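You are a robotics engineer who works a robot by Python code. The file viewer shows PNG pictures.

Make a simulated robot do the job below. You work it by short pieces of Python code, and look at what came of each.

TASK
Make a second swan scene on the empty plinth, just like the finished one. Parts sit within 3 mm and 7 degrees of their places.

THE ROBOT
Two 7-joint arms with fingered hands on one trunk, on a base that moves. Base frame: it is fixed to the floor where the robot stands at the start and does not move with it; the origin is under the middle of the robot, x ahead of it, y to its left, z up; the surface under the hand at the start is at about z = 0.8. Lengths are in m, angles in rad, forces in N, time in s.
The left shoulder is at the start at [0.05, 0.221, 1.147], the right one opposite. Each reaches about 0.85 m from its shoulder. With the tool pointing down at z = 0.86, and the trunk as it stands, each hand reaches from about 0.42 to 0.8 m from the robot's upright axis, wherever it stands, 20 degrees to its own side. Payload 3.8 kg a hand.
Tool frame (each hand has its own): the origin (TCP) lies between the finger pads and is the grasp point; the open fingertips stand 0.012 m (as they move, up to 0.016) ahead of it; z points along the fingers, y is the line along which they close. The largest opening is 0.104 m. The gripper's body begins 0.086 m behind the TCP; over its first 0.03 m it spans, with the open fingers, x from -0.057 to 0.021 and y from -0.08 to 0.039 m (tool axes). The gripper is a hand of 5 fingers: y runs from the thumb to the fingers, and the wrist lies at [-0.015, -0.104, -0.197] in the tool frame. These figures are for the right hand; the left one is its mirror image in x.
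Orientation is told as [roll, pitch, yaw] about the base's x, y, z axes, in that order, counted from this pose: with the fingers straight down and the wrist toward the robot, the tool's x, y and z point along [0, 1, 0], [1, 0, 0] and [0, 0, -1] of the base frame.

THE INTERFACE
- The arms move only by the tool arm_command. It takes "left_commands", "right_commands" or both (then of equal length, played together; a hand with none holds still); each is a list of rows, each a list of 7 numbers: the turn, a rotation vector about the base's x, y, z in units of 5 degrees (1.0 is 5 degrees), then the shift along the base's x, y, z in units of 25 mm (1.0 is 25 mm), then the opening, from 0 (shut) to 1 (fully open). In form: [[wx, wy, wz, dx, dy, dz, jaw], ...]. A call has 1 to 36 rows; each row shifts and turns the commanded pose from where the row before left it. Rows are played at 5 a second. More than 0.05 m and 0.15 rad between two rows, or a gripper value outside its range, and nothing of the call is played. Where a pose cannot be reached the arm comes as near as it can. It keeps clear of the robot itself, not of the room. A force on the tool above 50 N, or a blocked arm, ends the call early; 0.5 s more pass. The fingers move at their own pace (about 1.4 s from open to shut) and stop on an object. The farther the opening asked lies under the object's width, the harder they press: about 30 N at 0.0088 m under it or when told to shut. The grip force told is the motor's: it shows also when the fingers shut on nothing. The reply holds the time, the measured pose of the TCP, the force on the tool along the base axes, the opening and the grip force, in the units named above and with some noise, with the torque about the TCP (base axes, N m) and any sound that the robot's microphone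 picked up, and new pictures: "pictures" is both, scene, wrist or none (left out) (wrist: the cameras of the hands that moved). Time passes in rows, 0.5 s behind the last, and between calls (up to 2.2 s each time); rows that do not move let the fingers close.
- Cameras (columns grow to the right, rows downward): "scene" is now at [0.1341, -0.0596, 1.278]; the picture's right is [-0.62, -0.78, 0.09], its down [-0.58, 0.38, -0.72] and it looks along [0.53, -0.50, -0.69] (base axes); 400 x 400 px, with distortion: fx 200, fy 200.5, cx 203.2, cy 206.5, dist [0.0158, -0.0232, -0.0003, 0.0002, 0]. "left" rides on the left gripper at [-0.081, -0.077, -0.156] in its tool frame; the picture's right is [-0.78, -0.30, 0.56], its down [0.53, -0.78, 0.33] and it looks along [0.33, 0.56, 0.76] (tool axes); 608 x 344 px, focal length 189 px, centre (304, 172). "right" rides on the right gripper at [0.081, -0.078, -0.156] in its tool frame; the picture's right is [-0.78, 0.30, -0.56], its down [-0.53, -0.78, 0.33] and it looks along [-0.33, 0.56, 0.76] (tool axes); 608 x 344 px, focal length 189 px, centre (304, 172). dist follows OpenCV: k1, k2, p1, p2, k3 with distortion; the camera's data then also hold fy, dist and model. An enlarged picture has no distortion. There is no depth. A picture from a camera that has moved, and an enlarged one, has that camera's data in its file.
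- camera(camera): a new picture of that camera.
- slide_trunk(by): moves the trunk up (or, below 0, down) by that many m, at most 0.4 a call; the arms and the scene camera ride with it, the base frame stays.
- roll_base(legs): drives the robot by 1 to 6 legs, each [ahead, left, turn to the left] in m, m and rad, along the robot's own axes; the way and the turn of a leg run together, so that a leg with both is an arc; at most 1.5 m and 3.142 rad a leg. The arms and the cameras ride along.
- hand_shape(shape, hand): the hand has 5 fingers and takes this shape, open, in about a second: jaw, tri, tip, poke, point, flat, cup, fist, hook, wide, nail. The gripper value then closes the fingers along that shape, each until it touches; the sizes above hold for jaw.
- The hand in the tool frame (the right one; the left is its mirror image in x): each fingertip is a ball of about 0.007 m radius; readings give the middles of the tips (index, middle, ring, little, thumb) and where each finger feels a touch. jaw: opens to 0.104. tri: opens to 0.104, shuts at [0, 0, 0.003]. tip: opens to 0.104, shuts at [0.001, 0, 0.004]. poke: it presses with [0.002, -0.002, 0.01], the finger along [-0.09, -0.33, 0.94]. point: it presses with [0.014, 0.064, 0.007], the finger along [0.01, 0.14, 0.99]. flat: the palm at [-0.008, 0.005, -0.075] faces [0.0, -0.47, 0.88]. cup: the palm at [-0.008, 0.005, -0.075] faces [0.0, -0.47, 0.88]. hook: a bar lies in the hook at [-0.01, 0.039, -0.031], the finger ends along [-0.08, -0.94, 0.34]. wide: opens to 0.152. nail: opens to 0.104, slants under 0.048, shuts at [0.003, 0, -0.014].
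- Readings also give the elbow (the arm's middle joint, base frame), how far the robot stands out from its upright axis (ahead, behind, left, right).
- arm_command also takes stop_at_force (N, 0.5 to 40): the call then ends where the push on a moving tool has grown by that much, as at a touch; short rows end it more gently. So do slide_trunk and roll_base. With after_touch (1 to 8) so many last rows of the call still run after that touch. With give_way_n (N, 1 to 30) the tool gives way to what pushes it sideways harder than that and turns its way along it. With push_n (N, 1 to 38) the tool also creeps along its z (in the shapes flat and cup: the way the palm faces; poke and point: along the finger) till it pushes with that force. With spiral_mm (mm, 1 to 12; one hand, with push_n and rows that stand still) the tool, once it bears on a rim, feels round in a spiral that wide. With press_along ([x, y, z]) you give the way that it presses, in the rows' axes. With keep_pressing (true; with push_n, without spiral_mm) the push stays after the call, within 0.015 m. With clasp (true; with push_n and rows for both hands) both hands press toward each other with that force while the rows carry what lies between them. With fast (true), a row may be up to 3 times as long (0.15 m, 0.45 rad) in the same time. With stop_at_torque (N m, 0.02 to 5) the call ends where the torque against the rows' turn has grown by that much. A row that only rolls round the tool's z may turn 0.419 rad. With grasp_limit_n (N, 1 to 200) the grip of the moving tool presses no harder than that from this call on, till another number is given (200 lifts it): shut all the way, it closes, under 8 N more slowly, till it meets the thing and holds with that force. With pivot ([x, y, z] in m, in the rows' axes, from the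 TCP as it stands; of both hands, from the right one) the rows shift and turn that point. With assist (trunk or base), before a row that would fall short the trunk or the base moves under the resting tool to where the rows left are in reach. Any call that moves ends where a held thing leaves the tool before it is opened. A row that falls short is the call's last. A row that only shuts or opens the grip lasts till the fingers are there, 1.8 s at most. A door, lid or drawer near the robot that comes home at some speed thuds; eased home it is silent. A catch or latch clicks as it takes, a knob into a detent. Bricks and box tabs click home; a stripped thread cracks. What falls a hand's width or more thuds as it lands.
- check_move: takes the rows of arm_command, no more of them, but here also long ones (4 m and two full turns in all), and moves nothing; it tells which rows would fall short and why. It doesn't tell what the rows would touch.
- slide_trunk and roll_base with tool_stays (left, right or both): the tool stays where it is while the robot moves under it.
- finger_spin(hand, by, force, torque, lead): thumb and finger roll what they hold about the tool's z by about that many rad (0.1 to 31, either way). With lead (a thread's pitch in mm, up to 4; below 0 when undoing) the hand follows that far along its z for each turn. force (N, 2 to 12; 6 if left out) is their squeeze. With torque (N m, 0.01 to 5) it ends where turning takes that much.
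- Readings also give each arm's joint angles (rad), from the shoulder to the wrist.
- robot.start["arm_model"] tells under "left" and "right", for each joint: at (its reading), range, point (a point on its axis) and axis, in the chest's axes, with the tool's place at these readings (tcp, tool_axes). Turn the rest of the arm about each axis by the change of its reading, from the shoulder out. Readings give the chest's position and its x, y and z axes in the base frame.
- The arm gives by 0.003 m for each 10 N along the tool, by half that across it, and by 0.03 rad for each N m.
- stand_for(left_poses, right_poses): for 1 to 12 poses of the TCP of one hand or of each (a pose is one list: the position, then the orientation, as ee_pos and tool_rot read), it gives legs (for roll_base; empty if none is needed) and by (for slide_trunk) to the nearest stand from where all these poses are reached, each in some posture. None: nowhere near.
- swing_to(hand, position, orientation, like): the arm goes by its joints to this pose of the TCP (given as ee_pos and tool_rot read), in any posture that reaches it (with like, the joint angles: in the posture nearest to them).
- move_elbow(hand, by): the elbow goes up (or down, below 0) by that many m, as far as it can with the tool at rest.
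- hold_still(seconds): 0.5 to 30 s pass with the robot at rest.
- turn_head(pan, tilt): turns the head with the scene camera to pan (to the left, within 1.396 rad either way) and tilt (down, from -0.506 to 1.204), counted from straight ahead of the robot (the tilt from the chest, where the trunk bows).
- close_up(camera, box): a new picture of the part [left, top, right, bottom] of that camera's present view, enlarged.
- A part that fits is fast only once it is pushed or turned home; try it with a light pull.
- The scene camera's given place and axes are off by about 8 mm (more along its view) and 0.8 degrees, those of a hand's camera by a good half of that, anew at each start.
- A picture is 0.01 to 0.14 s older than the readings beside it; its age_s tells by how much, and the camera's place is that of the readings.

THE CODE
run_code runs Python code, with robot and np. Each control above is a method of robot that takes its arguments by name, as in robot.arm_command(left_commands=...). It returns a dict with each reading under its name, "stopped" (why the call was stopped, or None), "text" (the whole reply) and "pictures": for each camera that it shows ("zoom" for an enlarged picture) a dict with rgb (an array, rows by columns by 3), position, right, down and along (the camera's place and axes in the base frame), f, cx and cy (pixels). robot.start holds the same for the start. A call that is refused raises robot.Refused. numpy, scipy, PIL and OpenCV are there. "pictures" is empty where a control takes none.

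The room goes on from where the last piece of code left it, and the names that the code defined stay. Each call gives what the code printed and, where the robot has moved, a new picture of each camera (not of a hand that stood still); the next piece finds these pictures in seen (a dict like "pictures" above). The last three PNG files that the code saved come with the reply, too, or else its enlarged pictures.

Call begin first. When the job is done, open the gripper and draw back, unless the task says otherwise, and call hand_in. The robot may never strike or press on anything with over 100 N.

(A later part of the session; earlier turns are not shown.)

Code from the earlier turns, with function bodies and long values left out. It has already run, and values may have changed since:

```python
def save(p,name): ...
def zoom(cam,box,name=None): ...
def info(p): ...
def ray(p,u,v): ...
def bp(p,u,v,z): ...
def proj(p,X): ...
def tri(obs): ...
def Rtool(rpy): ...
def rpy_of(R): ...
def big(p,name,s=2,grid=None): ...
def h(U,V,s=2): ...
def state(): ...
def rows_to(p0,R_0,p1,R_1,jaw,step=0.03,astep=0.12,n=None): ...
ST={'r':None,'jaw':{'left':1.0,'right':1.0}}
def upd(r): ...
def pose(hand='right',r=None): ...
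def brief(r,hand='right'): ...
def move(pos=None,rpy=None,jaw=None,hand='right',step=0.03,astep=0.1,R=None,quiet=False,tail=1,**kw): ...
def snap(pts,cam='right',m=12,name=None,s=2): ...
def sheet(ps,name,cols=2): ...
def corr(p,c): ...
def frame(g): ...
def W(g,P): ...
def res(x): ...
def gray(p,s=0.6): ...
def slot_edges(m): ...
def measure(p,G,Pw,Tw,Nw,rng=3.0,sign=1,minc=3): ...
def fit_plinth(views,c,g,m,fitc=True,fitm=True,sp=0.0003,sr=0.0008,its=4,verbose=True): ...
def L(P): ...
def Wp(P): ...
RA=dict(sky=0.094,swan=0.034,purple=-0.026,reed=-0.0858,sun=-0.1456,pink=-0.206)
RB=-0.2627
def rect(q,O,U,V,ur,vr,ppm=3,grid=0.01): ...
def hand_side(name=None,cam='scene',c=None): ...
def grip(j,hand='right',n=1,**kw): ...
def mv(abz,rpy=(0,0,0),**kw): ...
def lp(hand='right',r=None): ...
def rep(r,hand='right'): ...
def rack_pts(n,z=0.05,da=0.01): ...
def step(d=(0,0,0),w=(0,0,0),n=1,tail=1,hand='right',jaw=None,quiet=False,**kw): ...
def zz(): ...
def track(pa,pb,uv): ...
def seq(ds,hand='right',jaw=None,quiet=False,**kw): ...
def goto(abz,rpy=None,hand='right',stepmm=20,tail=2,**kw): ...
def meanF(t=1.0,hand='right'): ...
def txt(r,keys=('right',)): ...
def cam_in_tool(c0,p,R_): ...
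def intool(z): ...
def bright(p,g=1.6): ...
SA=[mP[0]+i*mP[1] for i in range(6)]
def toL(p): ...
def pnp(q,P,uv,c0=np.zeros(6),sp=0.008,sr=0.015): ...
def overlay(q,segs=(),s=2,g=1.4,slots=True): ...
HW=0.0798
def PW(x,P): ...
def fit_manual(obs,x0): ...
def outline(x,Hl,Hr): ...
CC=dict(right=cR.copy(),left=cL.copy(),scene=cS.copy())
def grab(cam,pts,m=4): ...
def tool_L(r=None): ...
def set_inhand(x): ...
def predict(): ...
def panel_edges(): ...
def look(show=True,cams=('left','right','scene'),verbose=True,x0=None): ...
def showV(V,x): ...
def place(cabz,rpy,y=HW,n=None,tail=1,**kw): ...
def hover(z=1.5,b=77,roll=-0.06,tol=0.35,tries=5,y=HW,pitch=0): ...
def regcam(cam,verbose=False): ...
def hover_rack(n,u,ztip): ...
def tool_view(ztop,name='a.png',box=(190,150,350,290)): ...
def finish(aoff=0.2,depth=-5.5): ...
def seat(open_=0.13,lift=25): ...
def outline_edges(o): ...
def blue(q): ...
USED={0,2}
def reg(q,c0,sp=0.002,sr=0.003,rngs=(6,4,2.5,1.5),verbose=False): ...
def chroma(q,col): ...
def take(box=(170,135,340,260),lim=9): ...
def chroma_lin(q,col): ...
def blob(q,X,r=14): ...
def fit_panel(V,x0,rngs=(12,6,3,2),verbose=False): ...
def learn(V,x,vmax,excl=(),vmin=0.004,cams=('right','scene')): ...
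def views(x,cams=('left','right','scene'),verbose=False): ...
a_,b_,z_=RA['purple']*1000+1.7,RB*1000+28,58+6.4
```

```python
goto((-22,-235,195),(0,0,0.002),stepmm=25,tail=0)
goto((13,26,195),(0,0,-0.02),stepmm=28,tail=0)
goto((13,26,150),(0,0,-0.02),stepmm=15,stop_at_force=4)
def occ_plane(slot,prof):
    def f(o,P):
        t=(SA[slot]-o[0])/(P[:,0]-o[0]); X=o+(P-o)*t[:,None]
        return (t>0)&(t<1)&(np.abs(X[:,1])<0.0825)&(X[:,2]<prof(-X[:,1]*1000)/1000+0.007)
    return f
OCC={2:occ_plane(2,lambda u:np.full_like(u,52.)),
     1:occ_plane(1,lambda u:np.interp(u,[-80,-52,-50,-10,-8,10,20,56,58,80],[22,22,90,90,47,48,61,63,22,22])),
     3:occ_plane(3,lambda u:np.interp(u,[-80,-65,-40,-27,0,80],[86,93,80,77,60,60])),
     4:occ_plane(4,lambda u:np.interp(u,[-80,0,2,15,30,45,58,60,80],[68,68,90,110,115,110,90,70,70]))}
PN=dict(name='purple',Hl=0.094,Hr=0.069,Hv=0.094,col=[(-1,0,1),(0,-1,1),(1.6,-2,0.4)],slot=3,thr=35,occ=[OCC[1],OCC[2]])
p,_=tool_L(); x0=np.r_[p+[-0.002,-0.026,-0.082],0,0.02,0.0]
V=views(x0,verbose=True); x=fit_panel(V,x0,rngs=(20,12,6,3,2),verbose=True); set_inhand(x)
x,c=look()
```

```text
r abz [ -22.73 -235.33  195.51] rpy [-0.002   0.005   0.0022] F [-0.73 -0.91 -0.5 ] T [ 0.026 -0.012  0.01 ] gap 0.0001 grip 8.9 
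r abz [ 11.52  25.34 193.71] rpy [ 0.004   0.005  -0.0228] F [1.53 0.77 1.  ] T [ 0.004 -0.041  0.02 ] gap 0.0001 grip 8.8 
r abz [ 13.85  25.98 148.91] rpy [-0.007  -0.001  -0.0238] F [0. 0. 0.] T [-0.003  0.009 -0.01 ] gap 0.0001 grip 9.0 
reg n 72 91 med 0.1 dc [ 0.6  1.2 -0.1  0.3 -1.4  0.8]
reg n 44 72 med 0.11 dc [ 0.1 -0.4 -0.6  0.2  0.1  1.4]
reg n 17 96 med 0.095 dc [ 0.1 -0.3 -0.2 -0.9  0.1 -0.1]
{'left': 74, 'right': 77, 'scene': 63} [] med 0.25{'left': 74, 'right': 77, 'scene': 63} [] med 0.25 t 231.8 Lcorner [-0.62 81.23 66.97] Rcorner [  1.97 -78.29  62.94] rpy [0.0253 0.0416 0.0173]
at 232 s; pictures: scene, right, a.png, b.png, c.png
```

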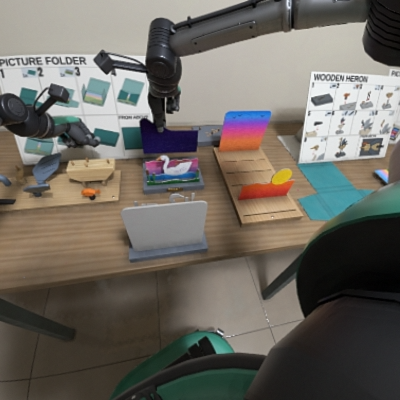

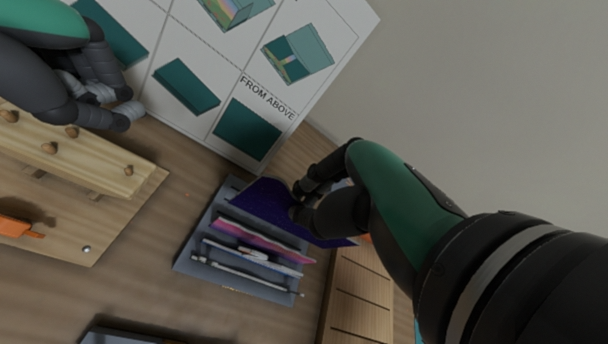

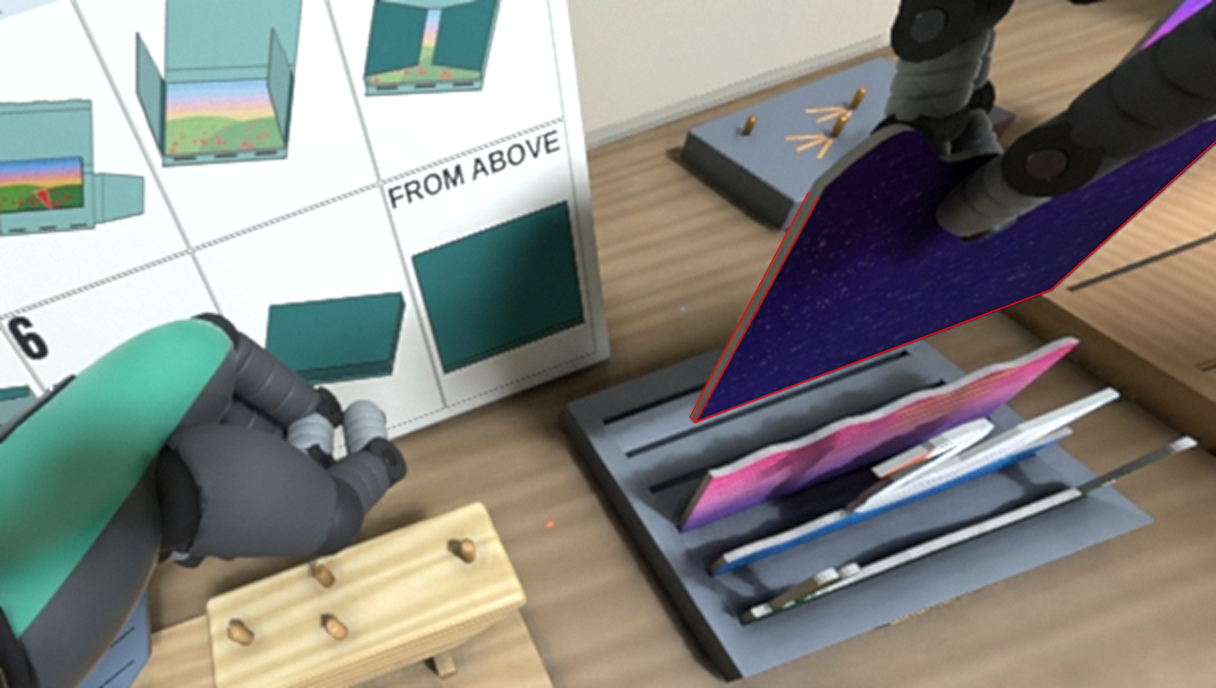

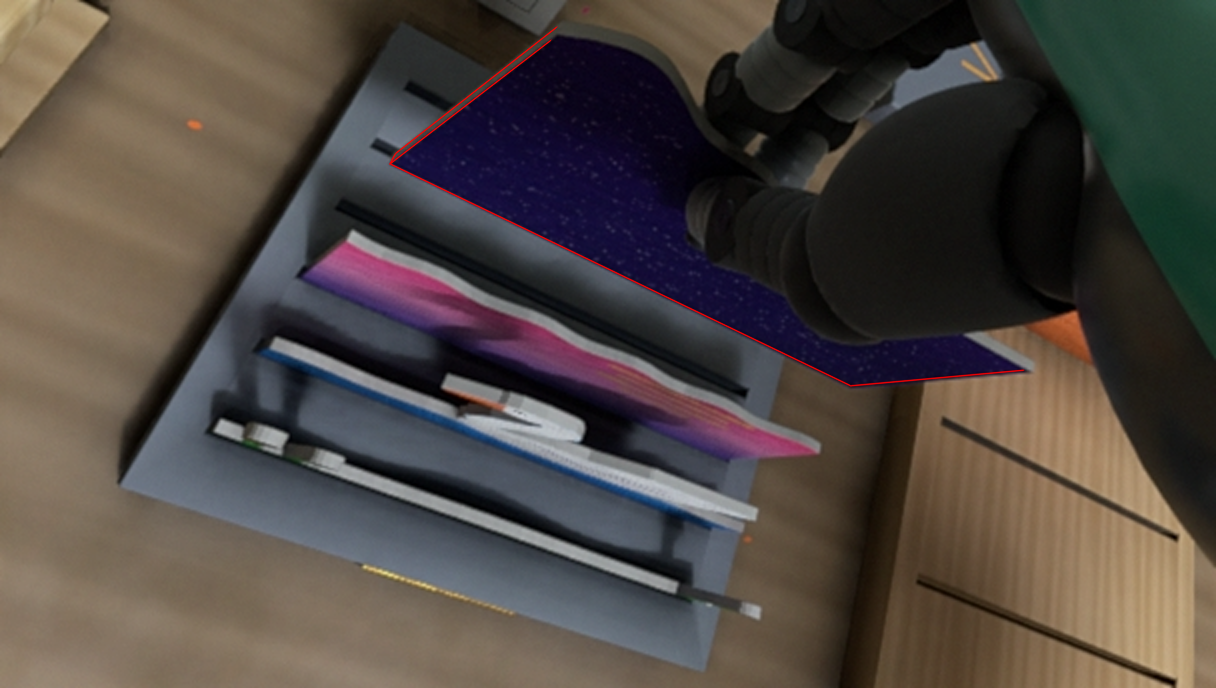

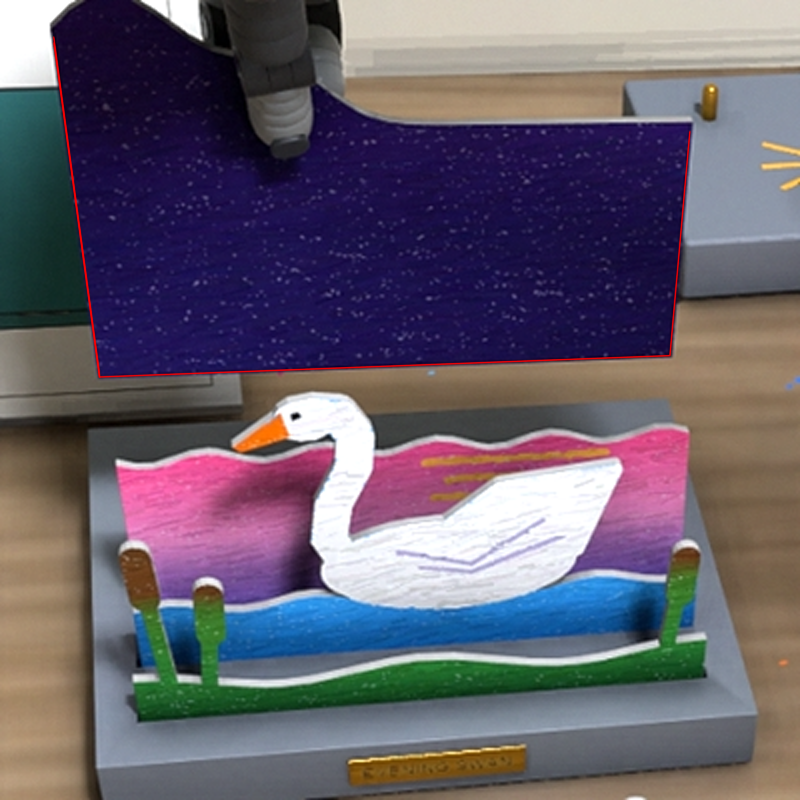

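```python
def views(x,cams=('left','right','scene'),verbose=False):
    V={}
    for cam in cams:
        P=[[0,s*HW,0] for s in(1,-1)]+[[0,HW,min(PN['Hl'],0.06) if cam=='left' else PN['Hl']]]
        if cam!='left': P+=[[0,-HW,PN['Hr']]]+PN.get('inview',[])
        pts=np.vstack([[[aa,b,0] for aa in (-0.075,0.075) for b in(-0.093,0.093)],PW(x,P)])
        q=grab(cam,pts,m=3); c=reg(q,CC[cam],rngs=(3,2,1.5) if cam=='scene' else (5,3,2,1.5),sp=0.0012,sr=0.002,verbose=verbose); V[cam]=corr(q,c); PN.setdefault('c',{})[cam]=c
    return V
for k in ('left','scene'): CC[k]=PN['c'][k]
PN['inview']=[[0,0.065,0.107]]
place((0,77,58),(-0.05,0,0),quiet=True); x,c=look(show=False)
learn(PN['V'],x,0.11,excl=[(0.005,0.047)],vmin=0.066)
place((0,77,10),(-0.05,0,0),stop_at_force=3); x,c=look(show=False)
x,c,ok=hover(z=1.8,tol=0.3,tries=7,roll=-0.05)
if ok:
    seq([(0,0,-2.2)]*2+[(0,0,0)],stop_at_force=3)
    x,c=look()
else: showV(PN['V'],x)
```

```text
{'left': 63, 'right': 77, 'scene': 64} [] med 0.32 t 232.7 Lcorner [-1.1  77.33 59.39] Rcorner [  0.7  -82.07  67.11] rpy [-0.0484  0.0007  0.0113]
{'right': 17, 'scene': 36}
r abz [10.86 28.61 95.91] rpy [-0.078  -0.049  -0.0458] F [ 0.5  -0.78 -0.3 ] T [0.008 0.035 0.   ] gap 0.0001 grip 8.5 
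{'left': 13, 'right': 38, 'scene': 54} [] med 0.18 t 235.0 Lcorner [ 0.14 77.62  9.87] Rcorner [  1.13 -81.77  17.98] rpy [-0.0509  0.0031  0.0061]
{'left': 10, 'right': 37, 'scene': 52} [] med 0.16 t 235.8 Lcorner [-0.33 78.06  3.24] Rcorner [  0.74 -81.33  11.34] rpy [-0.0508  0.003   0.0065]
{'left': 10, 'right': 37, 'scene': 51} [] med 0.15 t 236.3 Lcorner [-0.03 76.25  1.55] Rcorner [ -0.35 -83.14   9.66] rpy [-0.0508  0.0036 -0.0022]
r abz [11.42 25.62 82.01] rpy [-0.077  -0.049  -0.0568] F [-0.49 -0.71  0.5 ] T [ 0.014 -0.038  0.02 ] gap 0.0001 grip 9.0 
{'left': 9, 'right': 32, 'scene': 49} [] med 0.2 t 237.1 Lcorner [-0.05 76.35 -3.21] Rcorner [ -0.04 -83.06   4.69] rpy [-0.0495  0.0119 -0.0005]
at 237 s; pictures: scene, right, a.png, b.png, c.png
```

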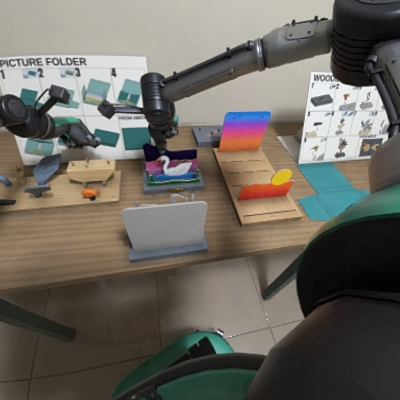

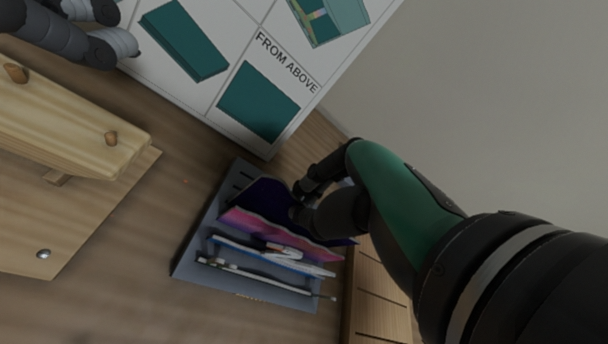

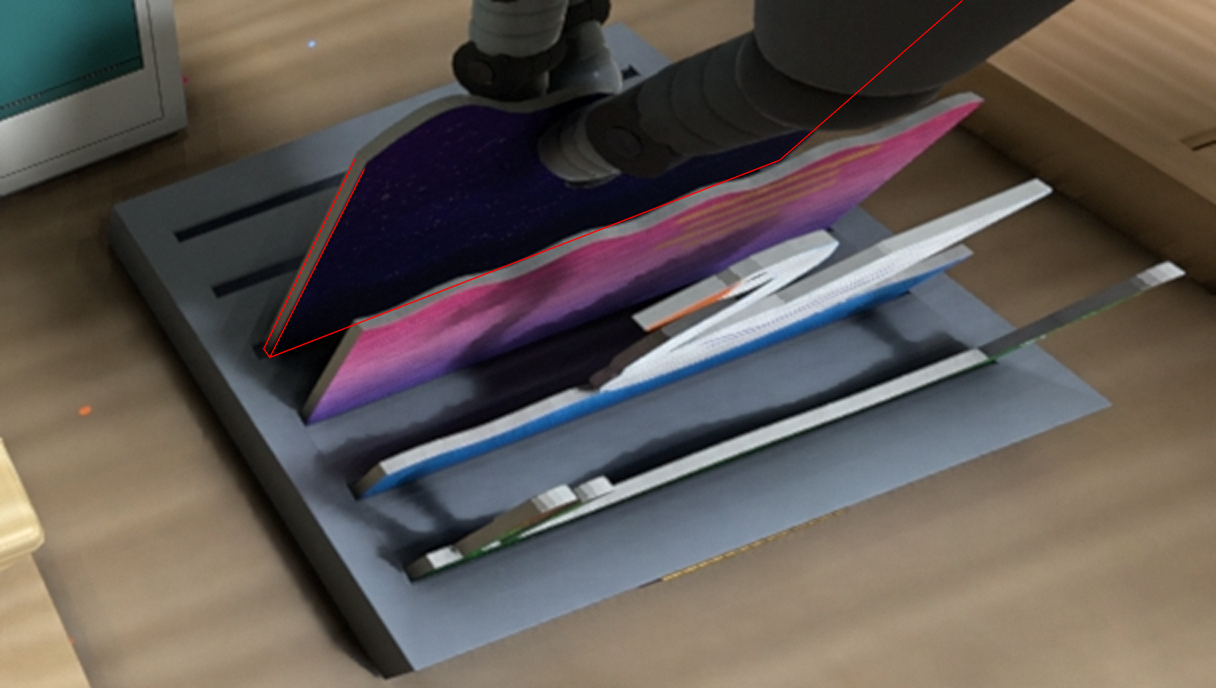

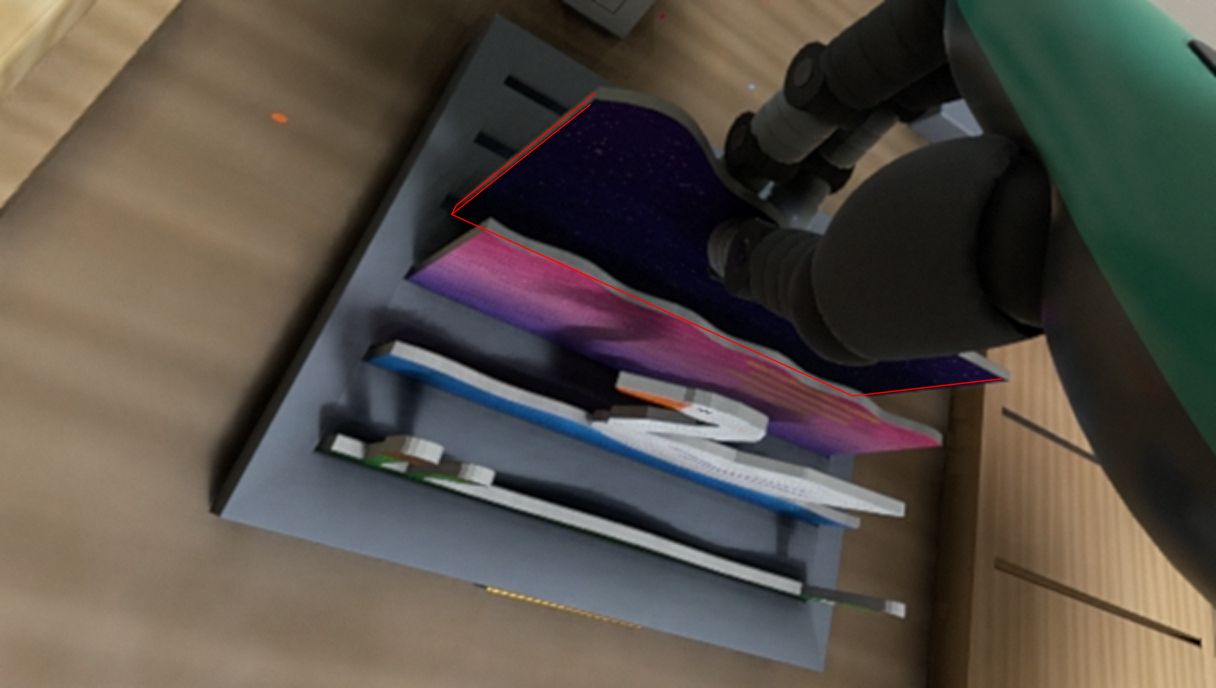

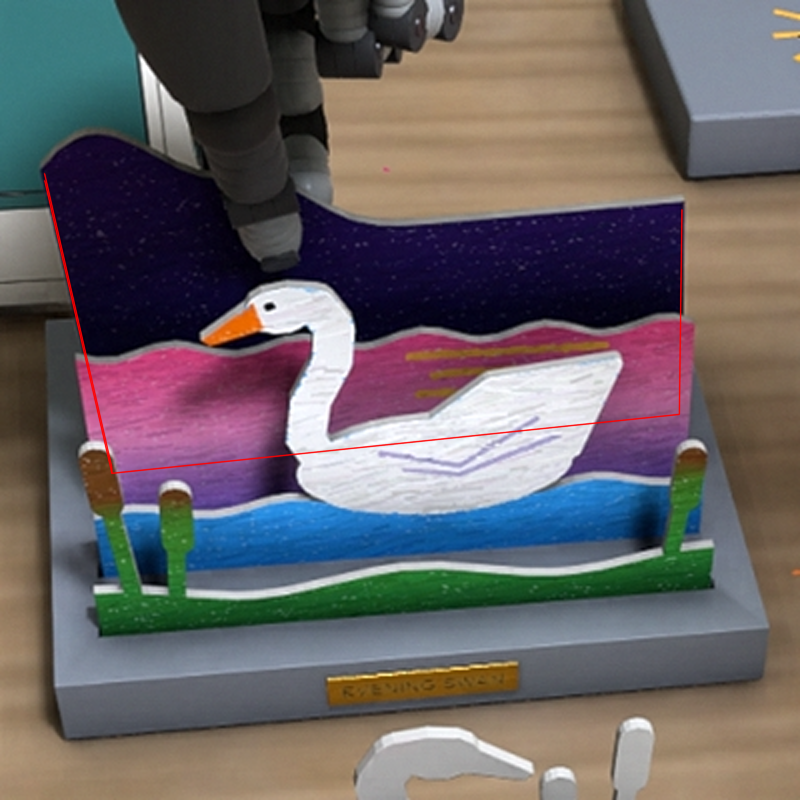

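```python
print(finish(aoff=0.0,depth=-5.0))
```

```text
r abz [ 9.85 28.46 81.71] rpy [-0.079  -0.065  -0.0548] F [ 0.09  0.03 -1.3 ] T [0.   0.   0.02] gap 0.0001 grip 9.1 
{'left': 8, 'right': 30, 'scene': 49} [] med 0.15 t 237.9 Lcorner [-0.07 77.98 -4.56] Rcorner [ -0.5  -81.39   4.  ] rpy [-0.0537 -0.0114 -0.0021]
r abz [10.84 29.24 80.71] rpy [-0.077  -0.056  -0.0568] F [-0.11 -0.57  0.  ] T [-0.012 -0.026  0.03 ] gap 0.0001 grip 8.7 
{'left': 10, 'right': 32, 'scene': 48} [] med 0.11 t 238.5 Lcorner [-0.12 79.52 -5.3 ] Rcorner [  0.02 -79.87   2.86] rpy [-0.0512  0.0077  0.0005]
r abz [10.46 27.08 75.81] rpy [-0.023  -0.057  -0.0598] F [-0.06 -1.3   0.5 ] T [-0.003  0.009 -0.01 ] gap 0.0001 grip 8.8 
{'left': 7, 'right': 28, 'scene': 47} [] med 0.2 t 239.6 Lcorner [-0.53 80.63 -6.29] Rcorner [  0.11 -78.97  -7.26] rpy [0.006  0.0077 0.0041]
True
at 240 s; pictures: scene, right, a.png, b.png, c.png
```

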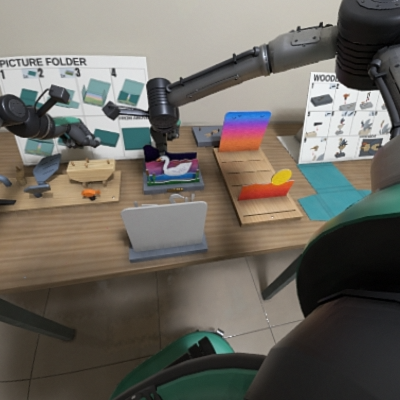

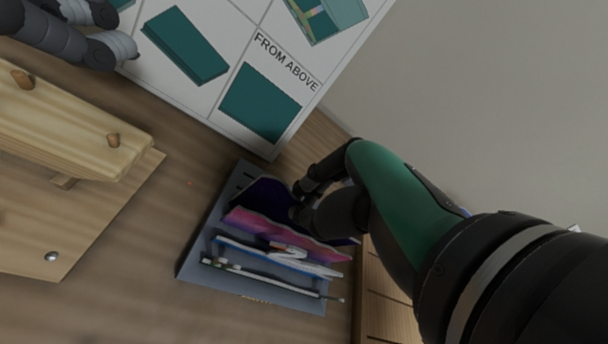

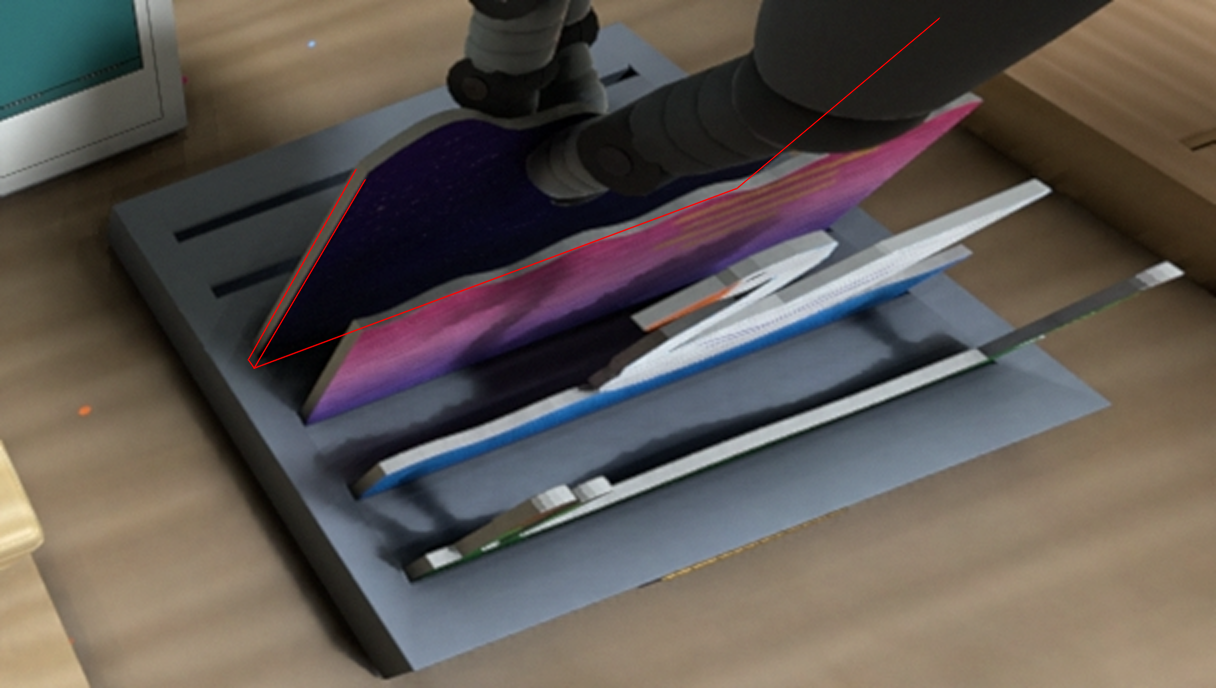

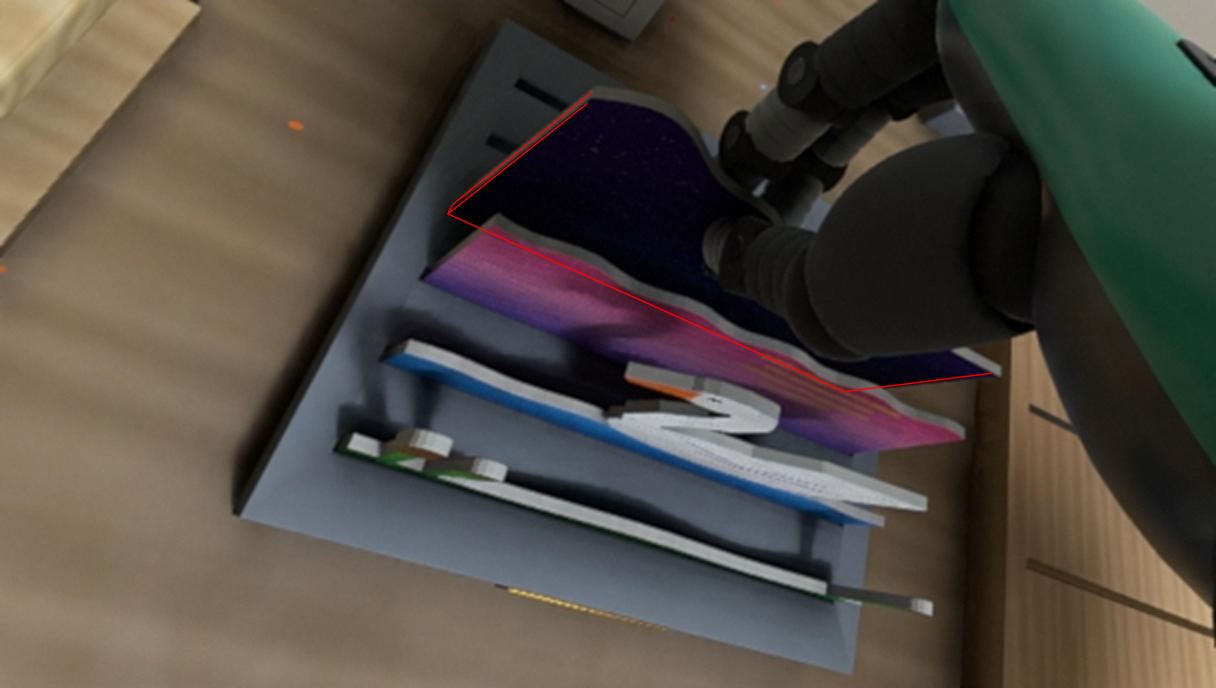

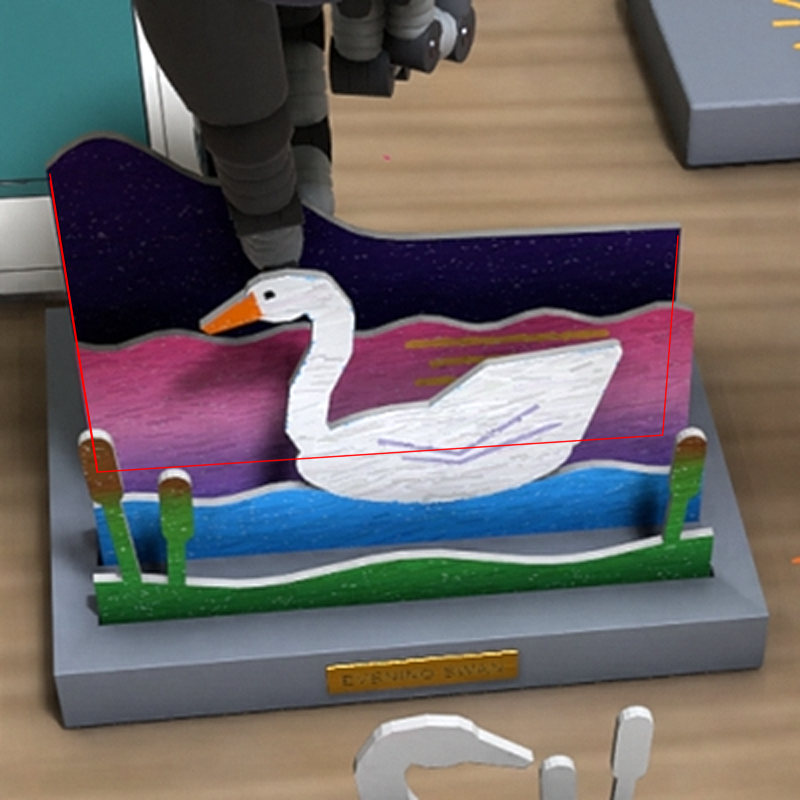

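```python
seq([(0,-0.7,-1.5)],stop_at_force=3)
seat(open_=0.10,lift=40); USED.add(3)
print(PN['c'])
```

```text
r abz [ 9.91 25.39 74.11] rpy [-0.024  -0.057  -0.0598] F [ 0.16 -0.15 -1.  ] T [-0.008 -0.035  0.03 ] gap 0.0001 grip 9.3 
r abz [11.62 25.38 70.11] rpy [-0.024  -0.057  -0.0598] F [ 0.2  -0.25  1.4 ] T [-0.019 -0.007  0.02 ] gap 0.0001 grip 8.2 stopped in row 6 (right hand): the force on the tool changed by as much as was asked; the commanded pose now lies on the row's line, as far along as the tool got
{'left': 6, 'right': 28, 'scene': 44} [] med 0.19 t 242.1 Lcorner [ -0.53  79.97 -11.84] Rcorner [  0.61 -79.63 -12.46] rpy [ 0.0039 -0.0014  0.0071]
r abz [10.62 26.93 69.41] rpy [-0.024  -0.057  -0.0598] F [0.03 0.22 0.3 ] T [ 0.028  0.01  -0.02 ] gap 0.0101 grip 0.0 
None
r abz [ 11.01  25.58 112.11] rpy [-0.023  -0.057  -0.0598] F [-0.01  0.32 -0.2 ] T [-0.023  0.034  0.02 ] gap 0.0101 grip 0.1 
{'left': 9, 'right': 19, 'scene': 44} [] med 0.15 t 246.0 Lcorner [ -0.04  79.99 -11.75] Rcorner [  0.74 -79.61 -12.28] rpy [ 0.0033 -0.0021  0.0048]
{'left': array([ 0.0091,  0.0072, -0.0089,  0.0026, -0.0059,  0.0049]), 'right': array([ 0.0003, -0.0002, -0.0036, -0.0014,  0.0111,  0.0055]), 'scene': array([ 0.0069,  0.0074, -0.0019, -0.0091,  0.0123, -0.0026])}
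at 246 s; pictures: scene, right, a.png, b.png, c.png
```

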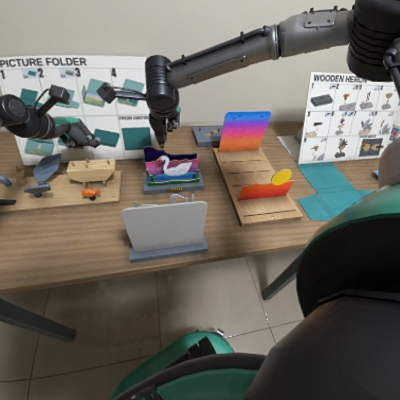

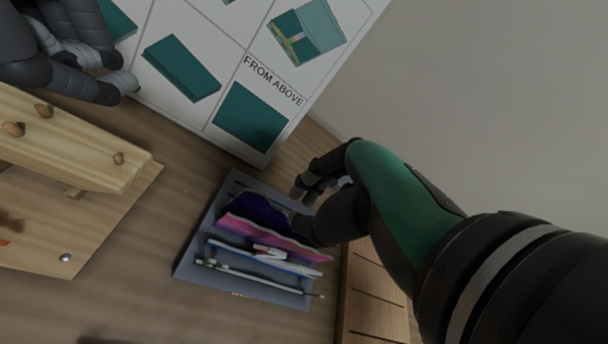

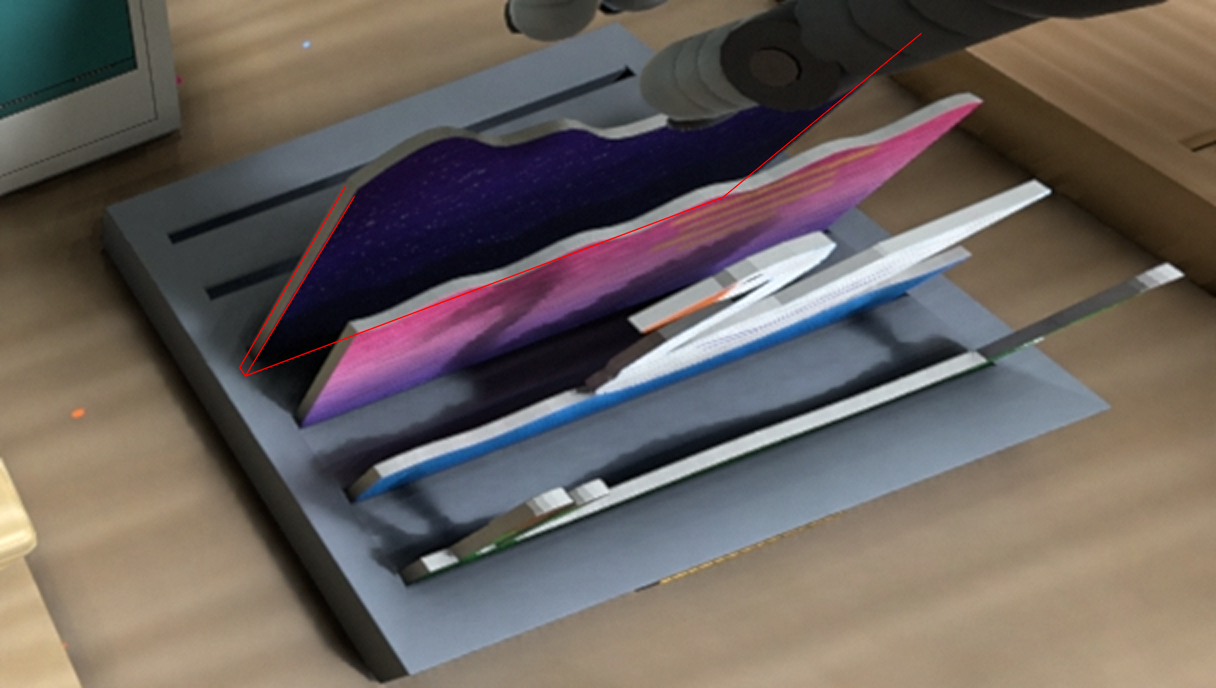

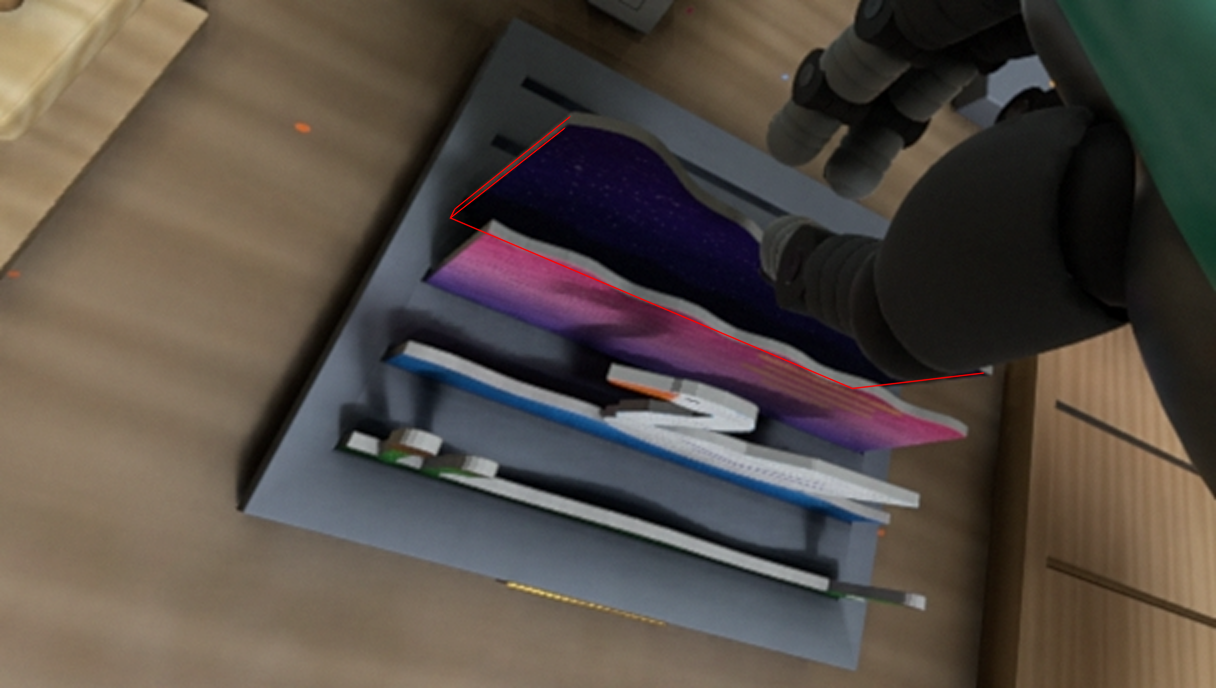

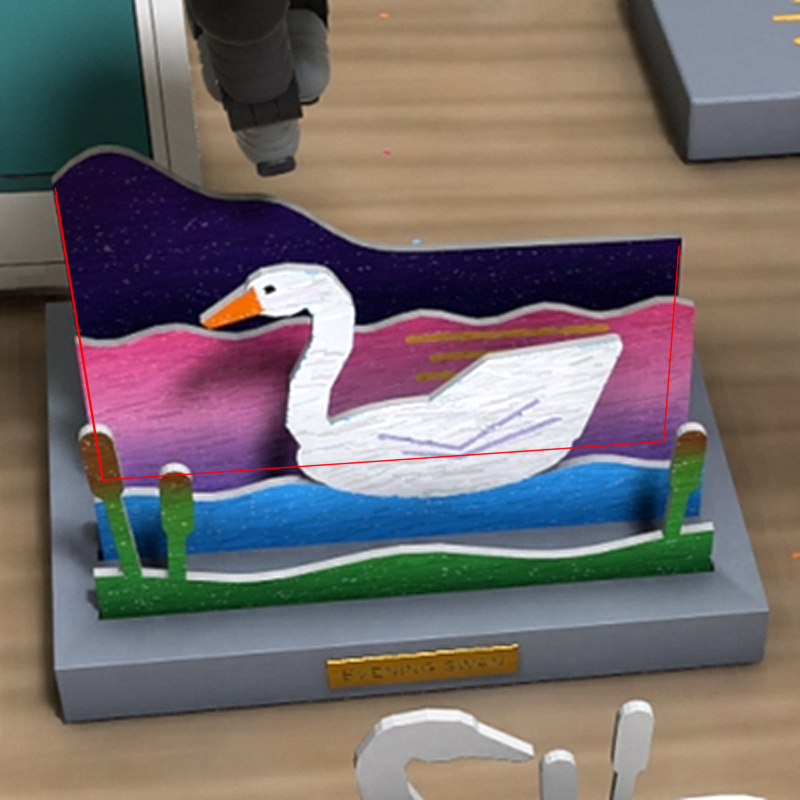

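```python
for k in ('left','scene'): CC[k]=PN['c'][k]
goto((11,25,165),(0,0,0.002),stepmm=25,tail=0)
grip(0.15)
a_,b_,z_=RA['sun']*1000+1.7,RB*1000-21,86+6.4
goto((a_,b_,165),(0,0,0.002),stepmm=25,tail=1)
goto((a_,b_,130),(0,0,0.002),stepmm=12,stop_at_force=3)
goto((a_,b_,z_),(0,0,0.002),stepmm=8,stop_at_force=3); print(ST['r'].get('right_touch'))
tool_view(-0.015)
```

```text
r abz [  9.45  28.1  163.01] rpy [-0.001  -0.      0.0022] F [-0.58 -0.74  0.1 ] T [-0.009 -0.003  0.   ] gap 0.0101 grip 0.0 
r abz [-145.16 -286.64  166.31] rpy [-0.001  -0.      0.0022] F [ 0.03 -0.09 -0.2 ] T [ 0.007 -0.019 -0.01 ] gap 0.0151 grip 0.1 
r abz [-140.81 -283.99  129.31] rpy [-0.003   0.      0.0022] F [0.06 0.13 0.  ] T [-0.016  0.015  0.02 ] gap 0.0151 grip 0.1 
r abz [-144.14 -281.58   91.61] rpy [ 0.007  -0.003   0.0032] F [ 0.25 -0.97 -0.5 ] T [ 0.012  0.026 -0.01 ] gap 0.0151 grip 0.1 
None
at 255 s; pictures: scene, right, a.png
```

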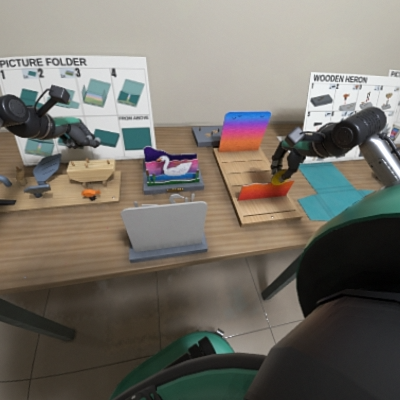

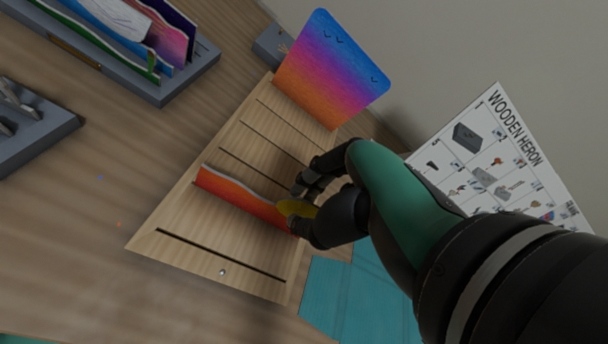

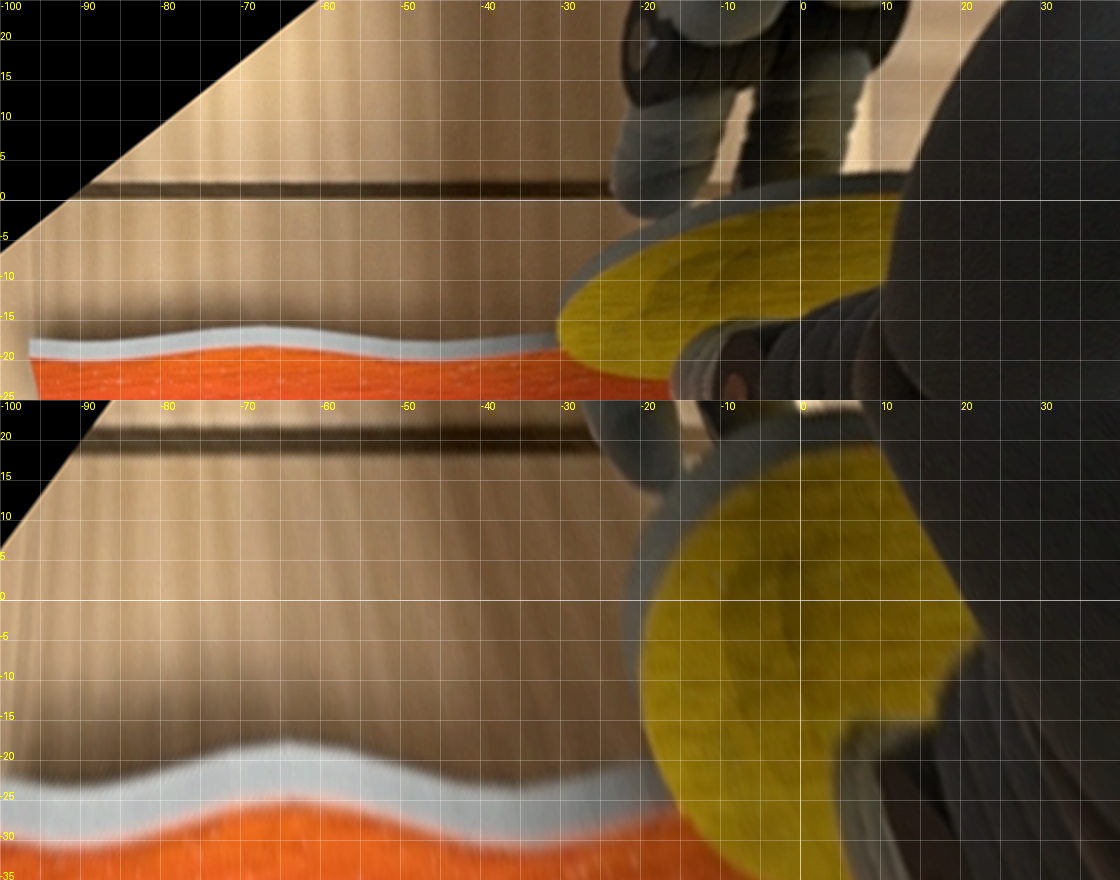

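```python
take(box=(175,145,345,265),lim=10)
```

```text
r abz [-144.04 -281.55   91.71] rpy [ 0.007  -0.003   0.0032] F [-0.24  0.66  0.2 ] T [ 0.026 -0.012 -0.01 ] gap 0.0 grip 10.2 
[[0.0086, 0.0011, 0.0038], [-0.0093, 0.0008, 0.0029], None, None, [0.0005, -0.0025, 0.0025]]
r abz [-145.17 -283.98  112.91] rpy [ 0.007  -0.003   0.0032] F [-0.24 -0.51 -0.7 ] T [-0.019 -0.007  0.02 ] gap 0.0 grip 10.1 
[[0.0079, 0.0004, 0.0041], [-0.0094, 0.0009, 0.0031], None, None, [0.0001, -0.0018, 0.004]]
r abz [-145.83 -282.2   130.31] rpy [ 0.007  -0.003   0.0032] F [ 0.16  1.02 -0.3 ] T [-0.026  0.012 -0.01 ] gap 0.0 grip 9.7 
[[0.0074, 0.0011, 0.0043], [-0.0087, 0.0001, 0.0026], None, None, [-0.0009, -0.0022, 0.003]]
at 259 s; pictures: scene, right, a.png
```

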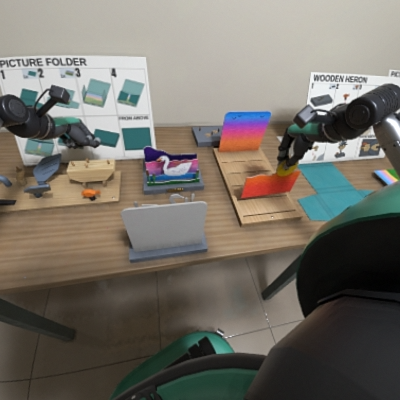

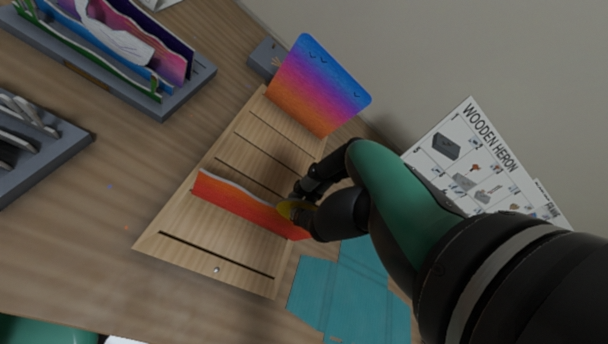

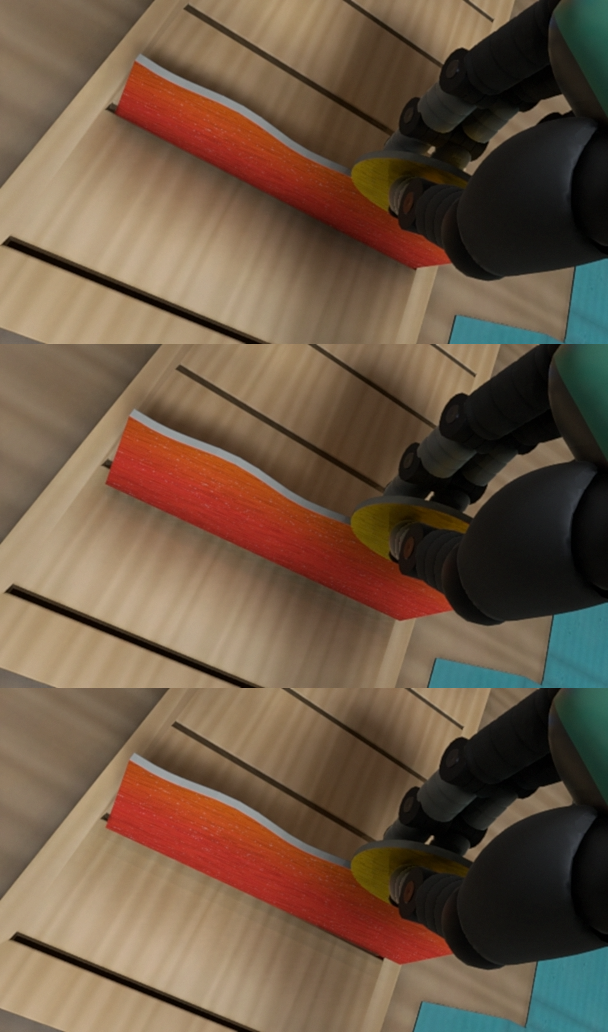

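```python
goto((-144,-282,232),(0,0,0.002),stepmm=25,tail=0)
goto((37,-21,232),(0,-0.02,-0.02),stepmm=28,tail=0)
goto((37,-21,212),(0,-0.02,-0.02),stepmm=10,stop_at_force=4)
PN=dict(name='sun',Hl=0.073,Hr=0.078,col=(1,0,-1.7),slot=4,thr=55,occ=[OCC[1],OCC[2],OCC[3]],inview=[[0,-0.03,0.128]])
p,_=tool_L(); x0=np.r_[p+[-0.003,0.020,-0.109],0,0.02,0.01]
V=views(x0,verbose=True); x=fit_panel(V,x0,rngs=(20,12,6,3,2),verbose=True); set_inhand(x)
x,c=look()
```

```text
r abz [-145.47 -282.6   231.91] rpy [-0.001   0.      0.0032] F [-0.36 -0.77  0.  ] T [-0.014 -0.079 -0.01 ] gap 0.0002 grip 9.5 
r abz [ 39.92 -19.76 229.81] rpy [ 0.001  -0.015  -0.0168] F [ 0.14 -0.38  0.  ] T [-0.008 -0.035  0.01 ] gap 0.0001 grip 9.3 
r abz [ 36.77 -21.33 212.21] rpy [-0.002  -0.025  -0.0258] F [ 0.15 -0.69  0.4 ] T [ 0.016 -0.015 -0.02 ] gap 0.0001 grip 9.5 
reg n 38 107 med 0.097 dc [ 0.3 -0.1 -0.1 -0.2 -0.6  0.5]
reg n 51 78 med 0.094 dc [-0.2  0.6  0.2 -0.9  0.   0.3]
reg n 8 79 med 0.088 dc [ 0.2 -0.4  0.4 -0.4 -0.1 -0.4]
{'left': 47, 'right': 73, 'scene': 78} [] med 0.2{'left': 46, 'right': 73, 'scene': 78} [] med 0.13 t 264.9 Lcorner [-1.19 74.96 97.39] Rcorner [  0.64 -84.48 104.48] rpy [-0.0444  0.0252  0.0104]
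at 265 s; pictures: scene, right, a.png, b.png, c.png
```

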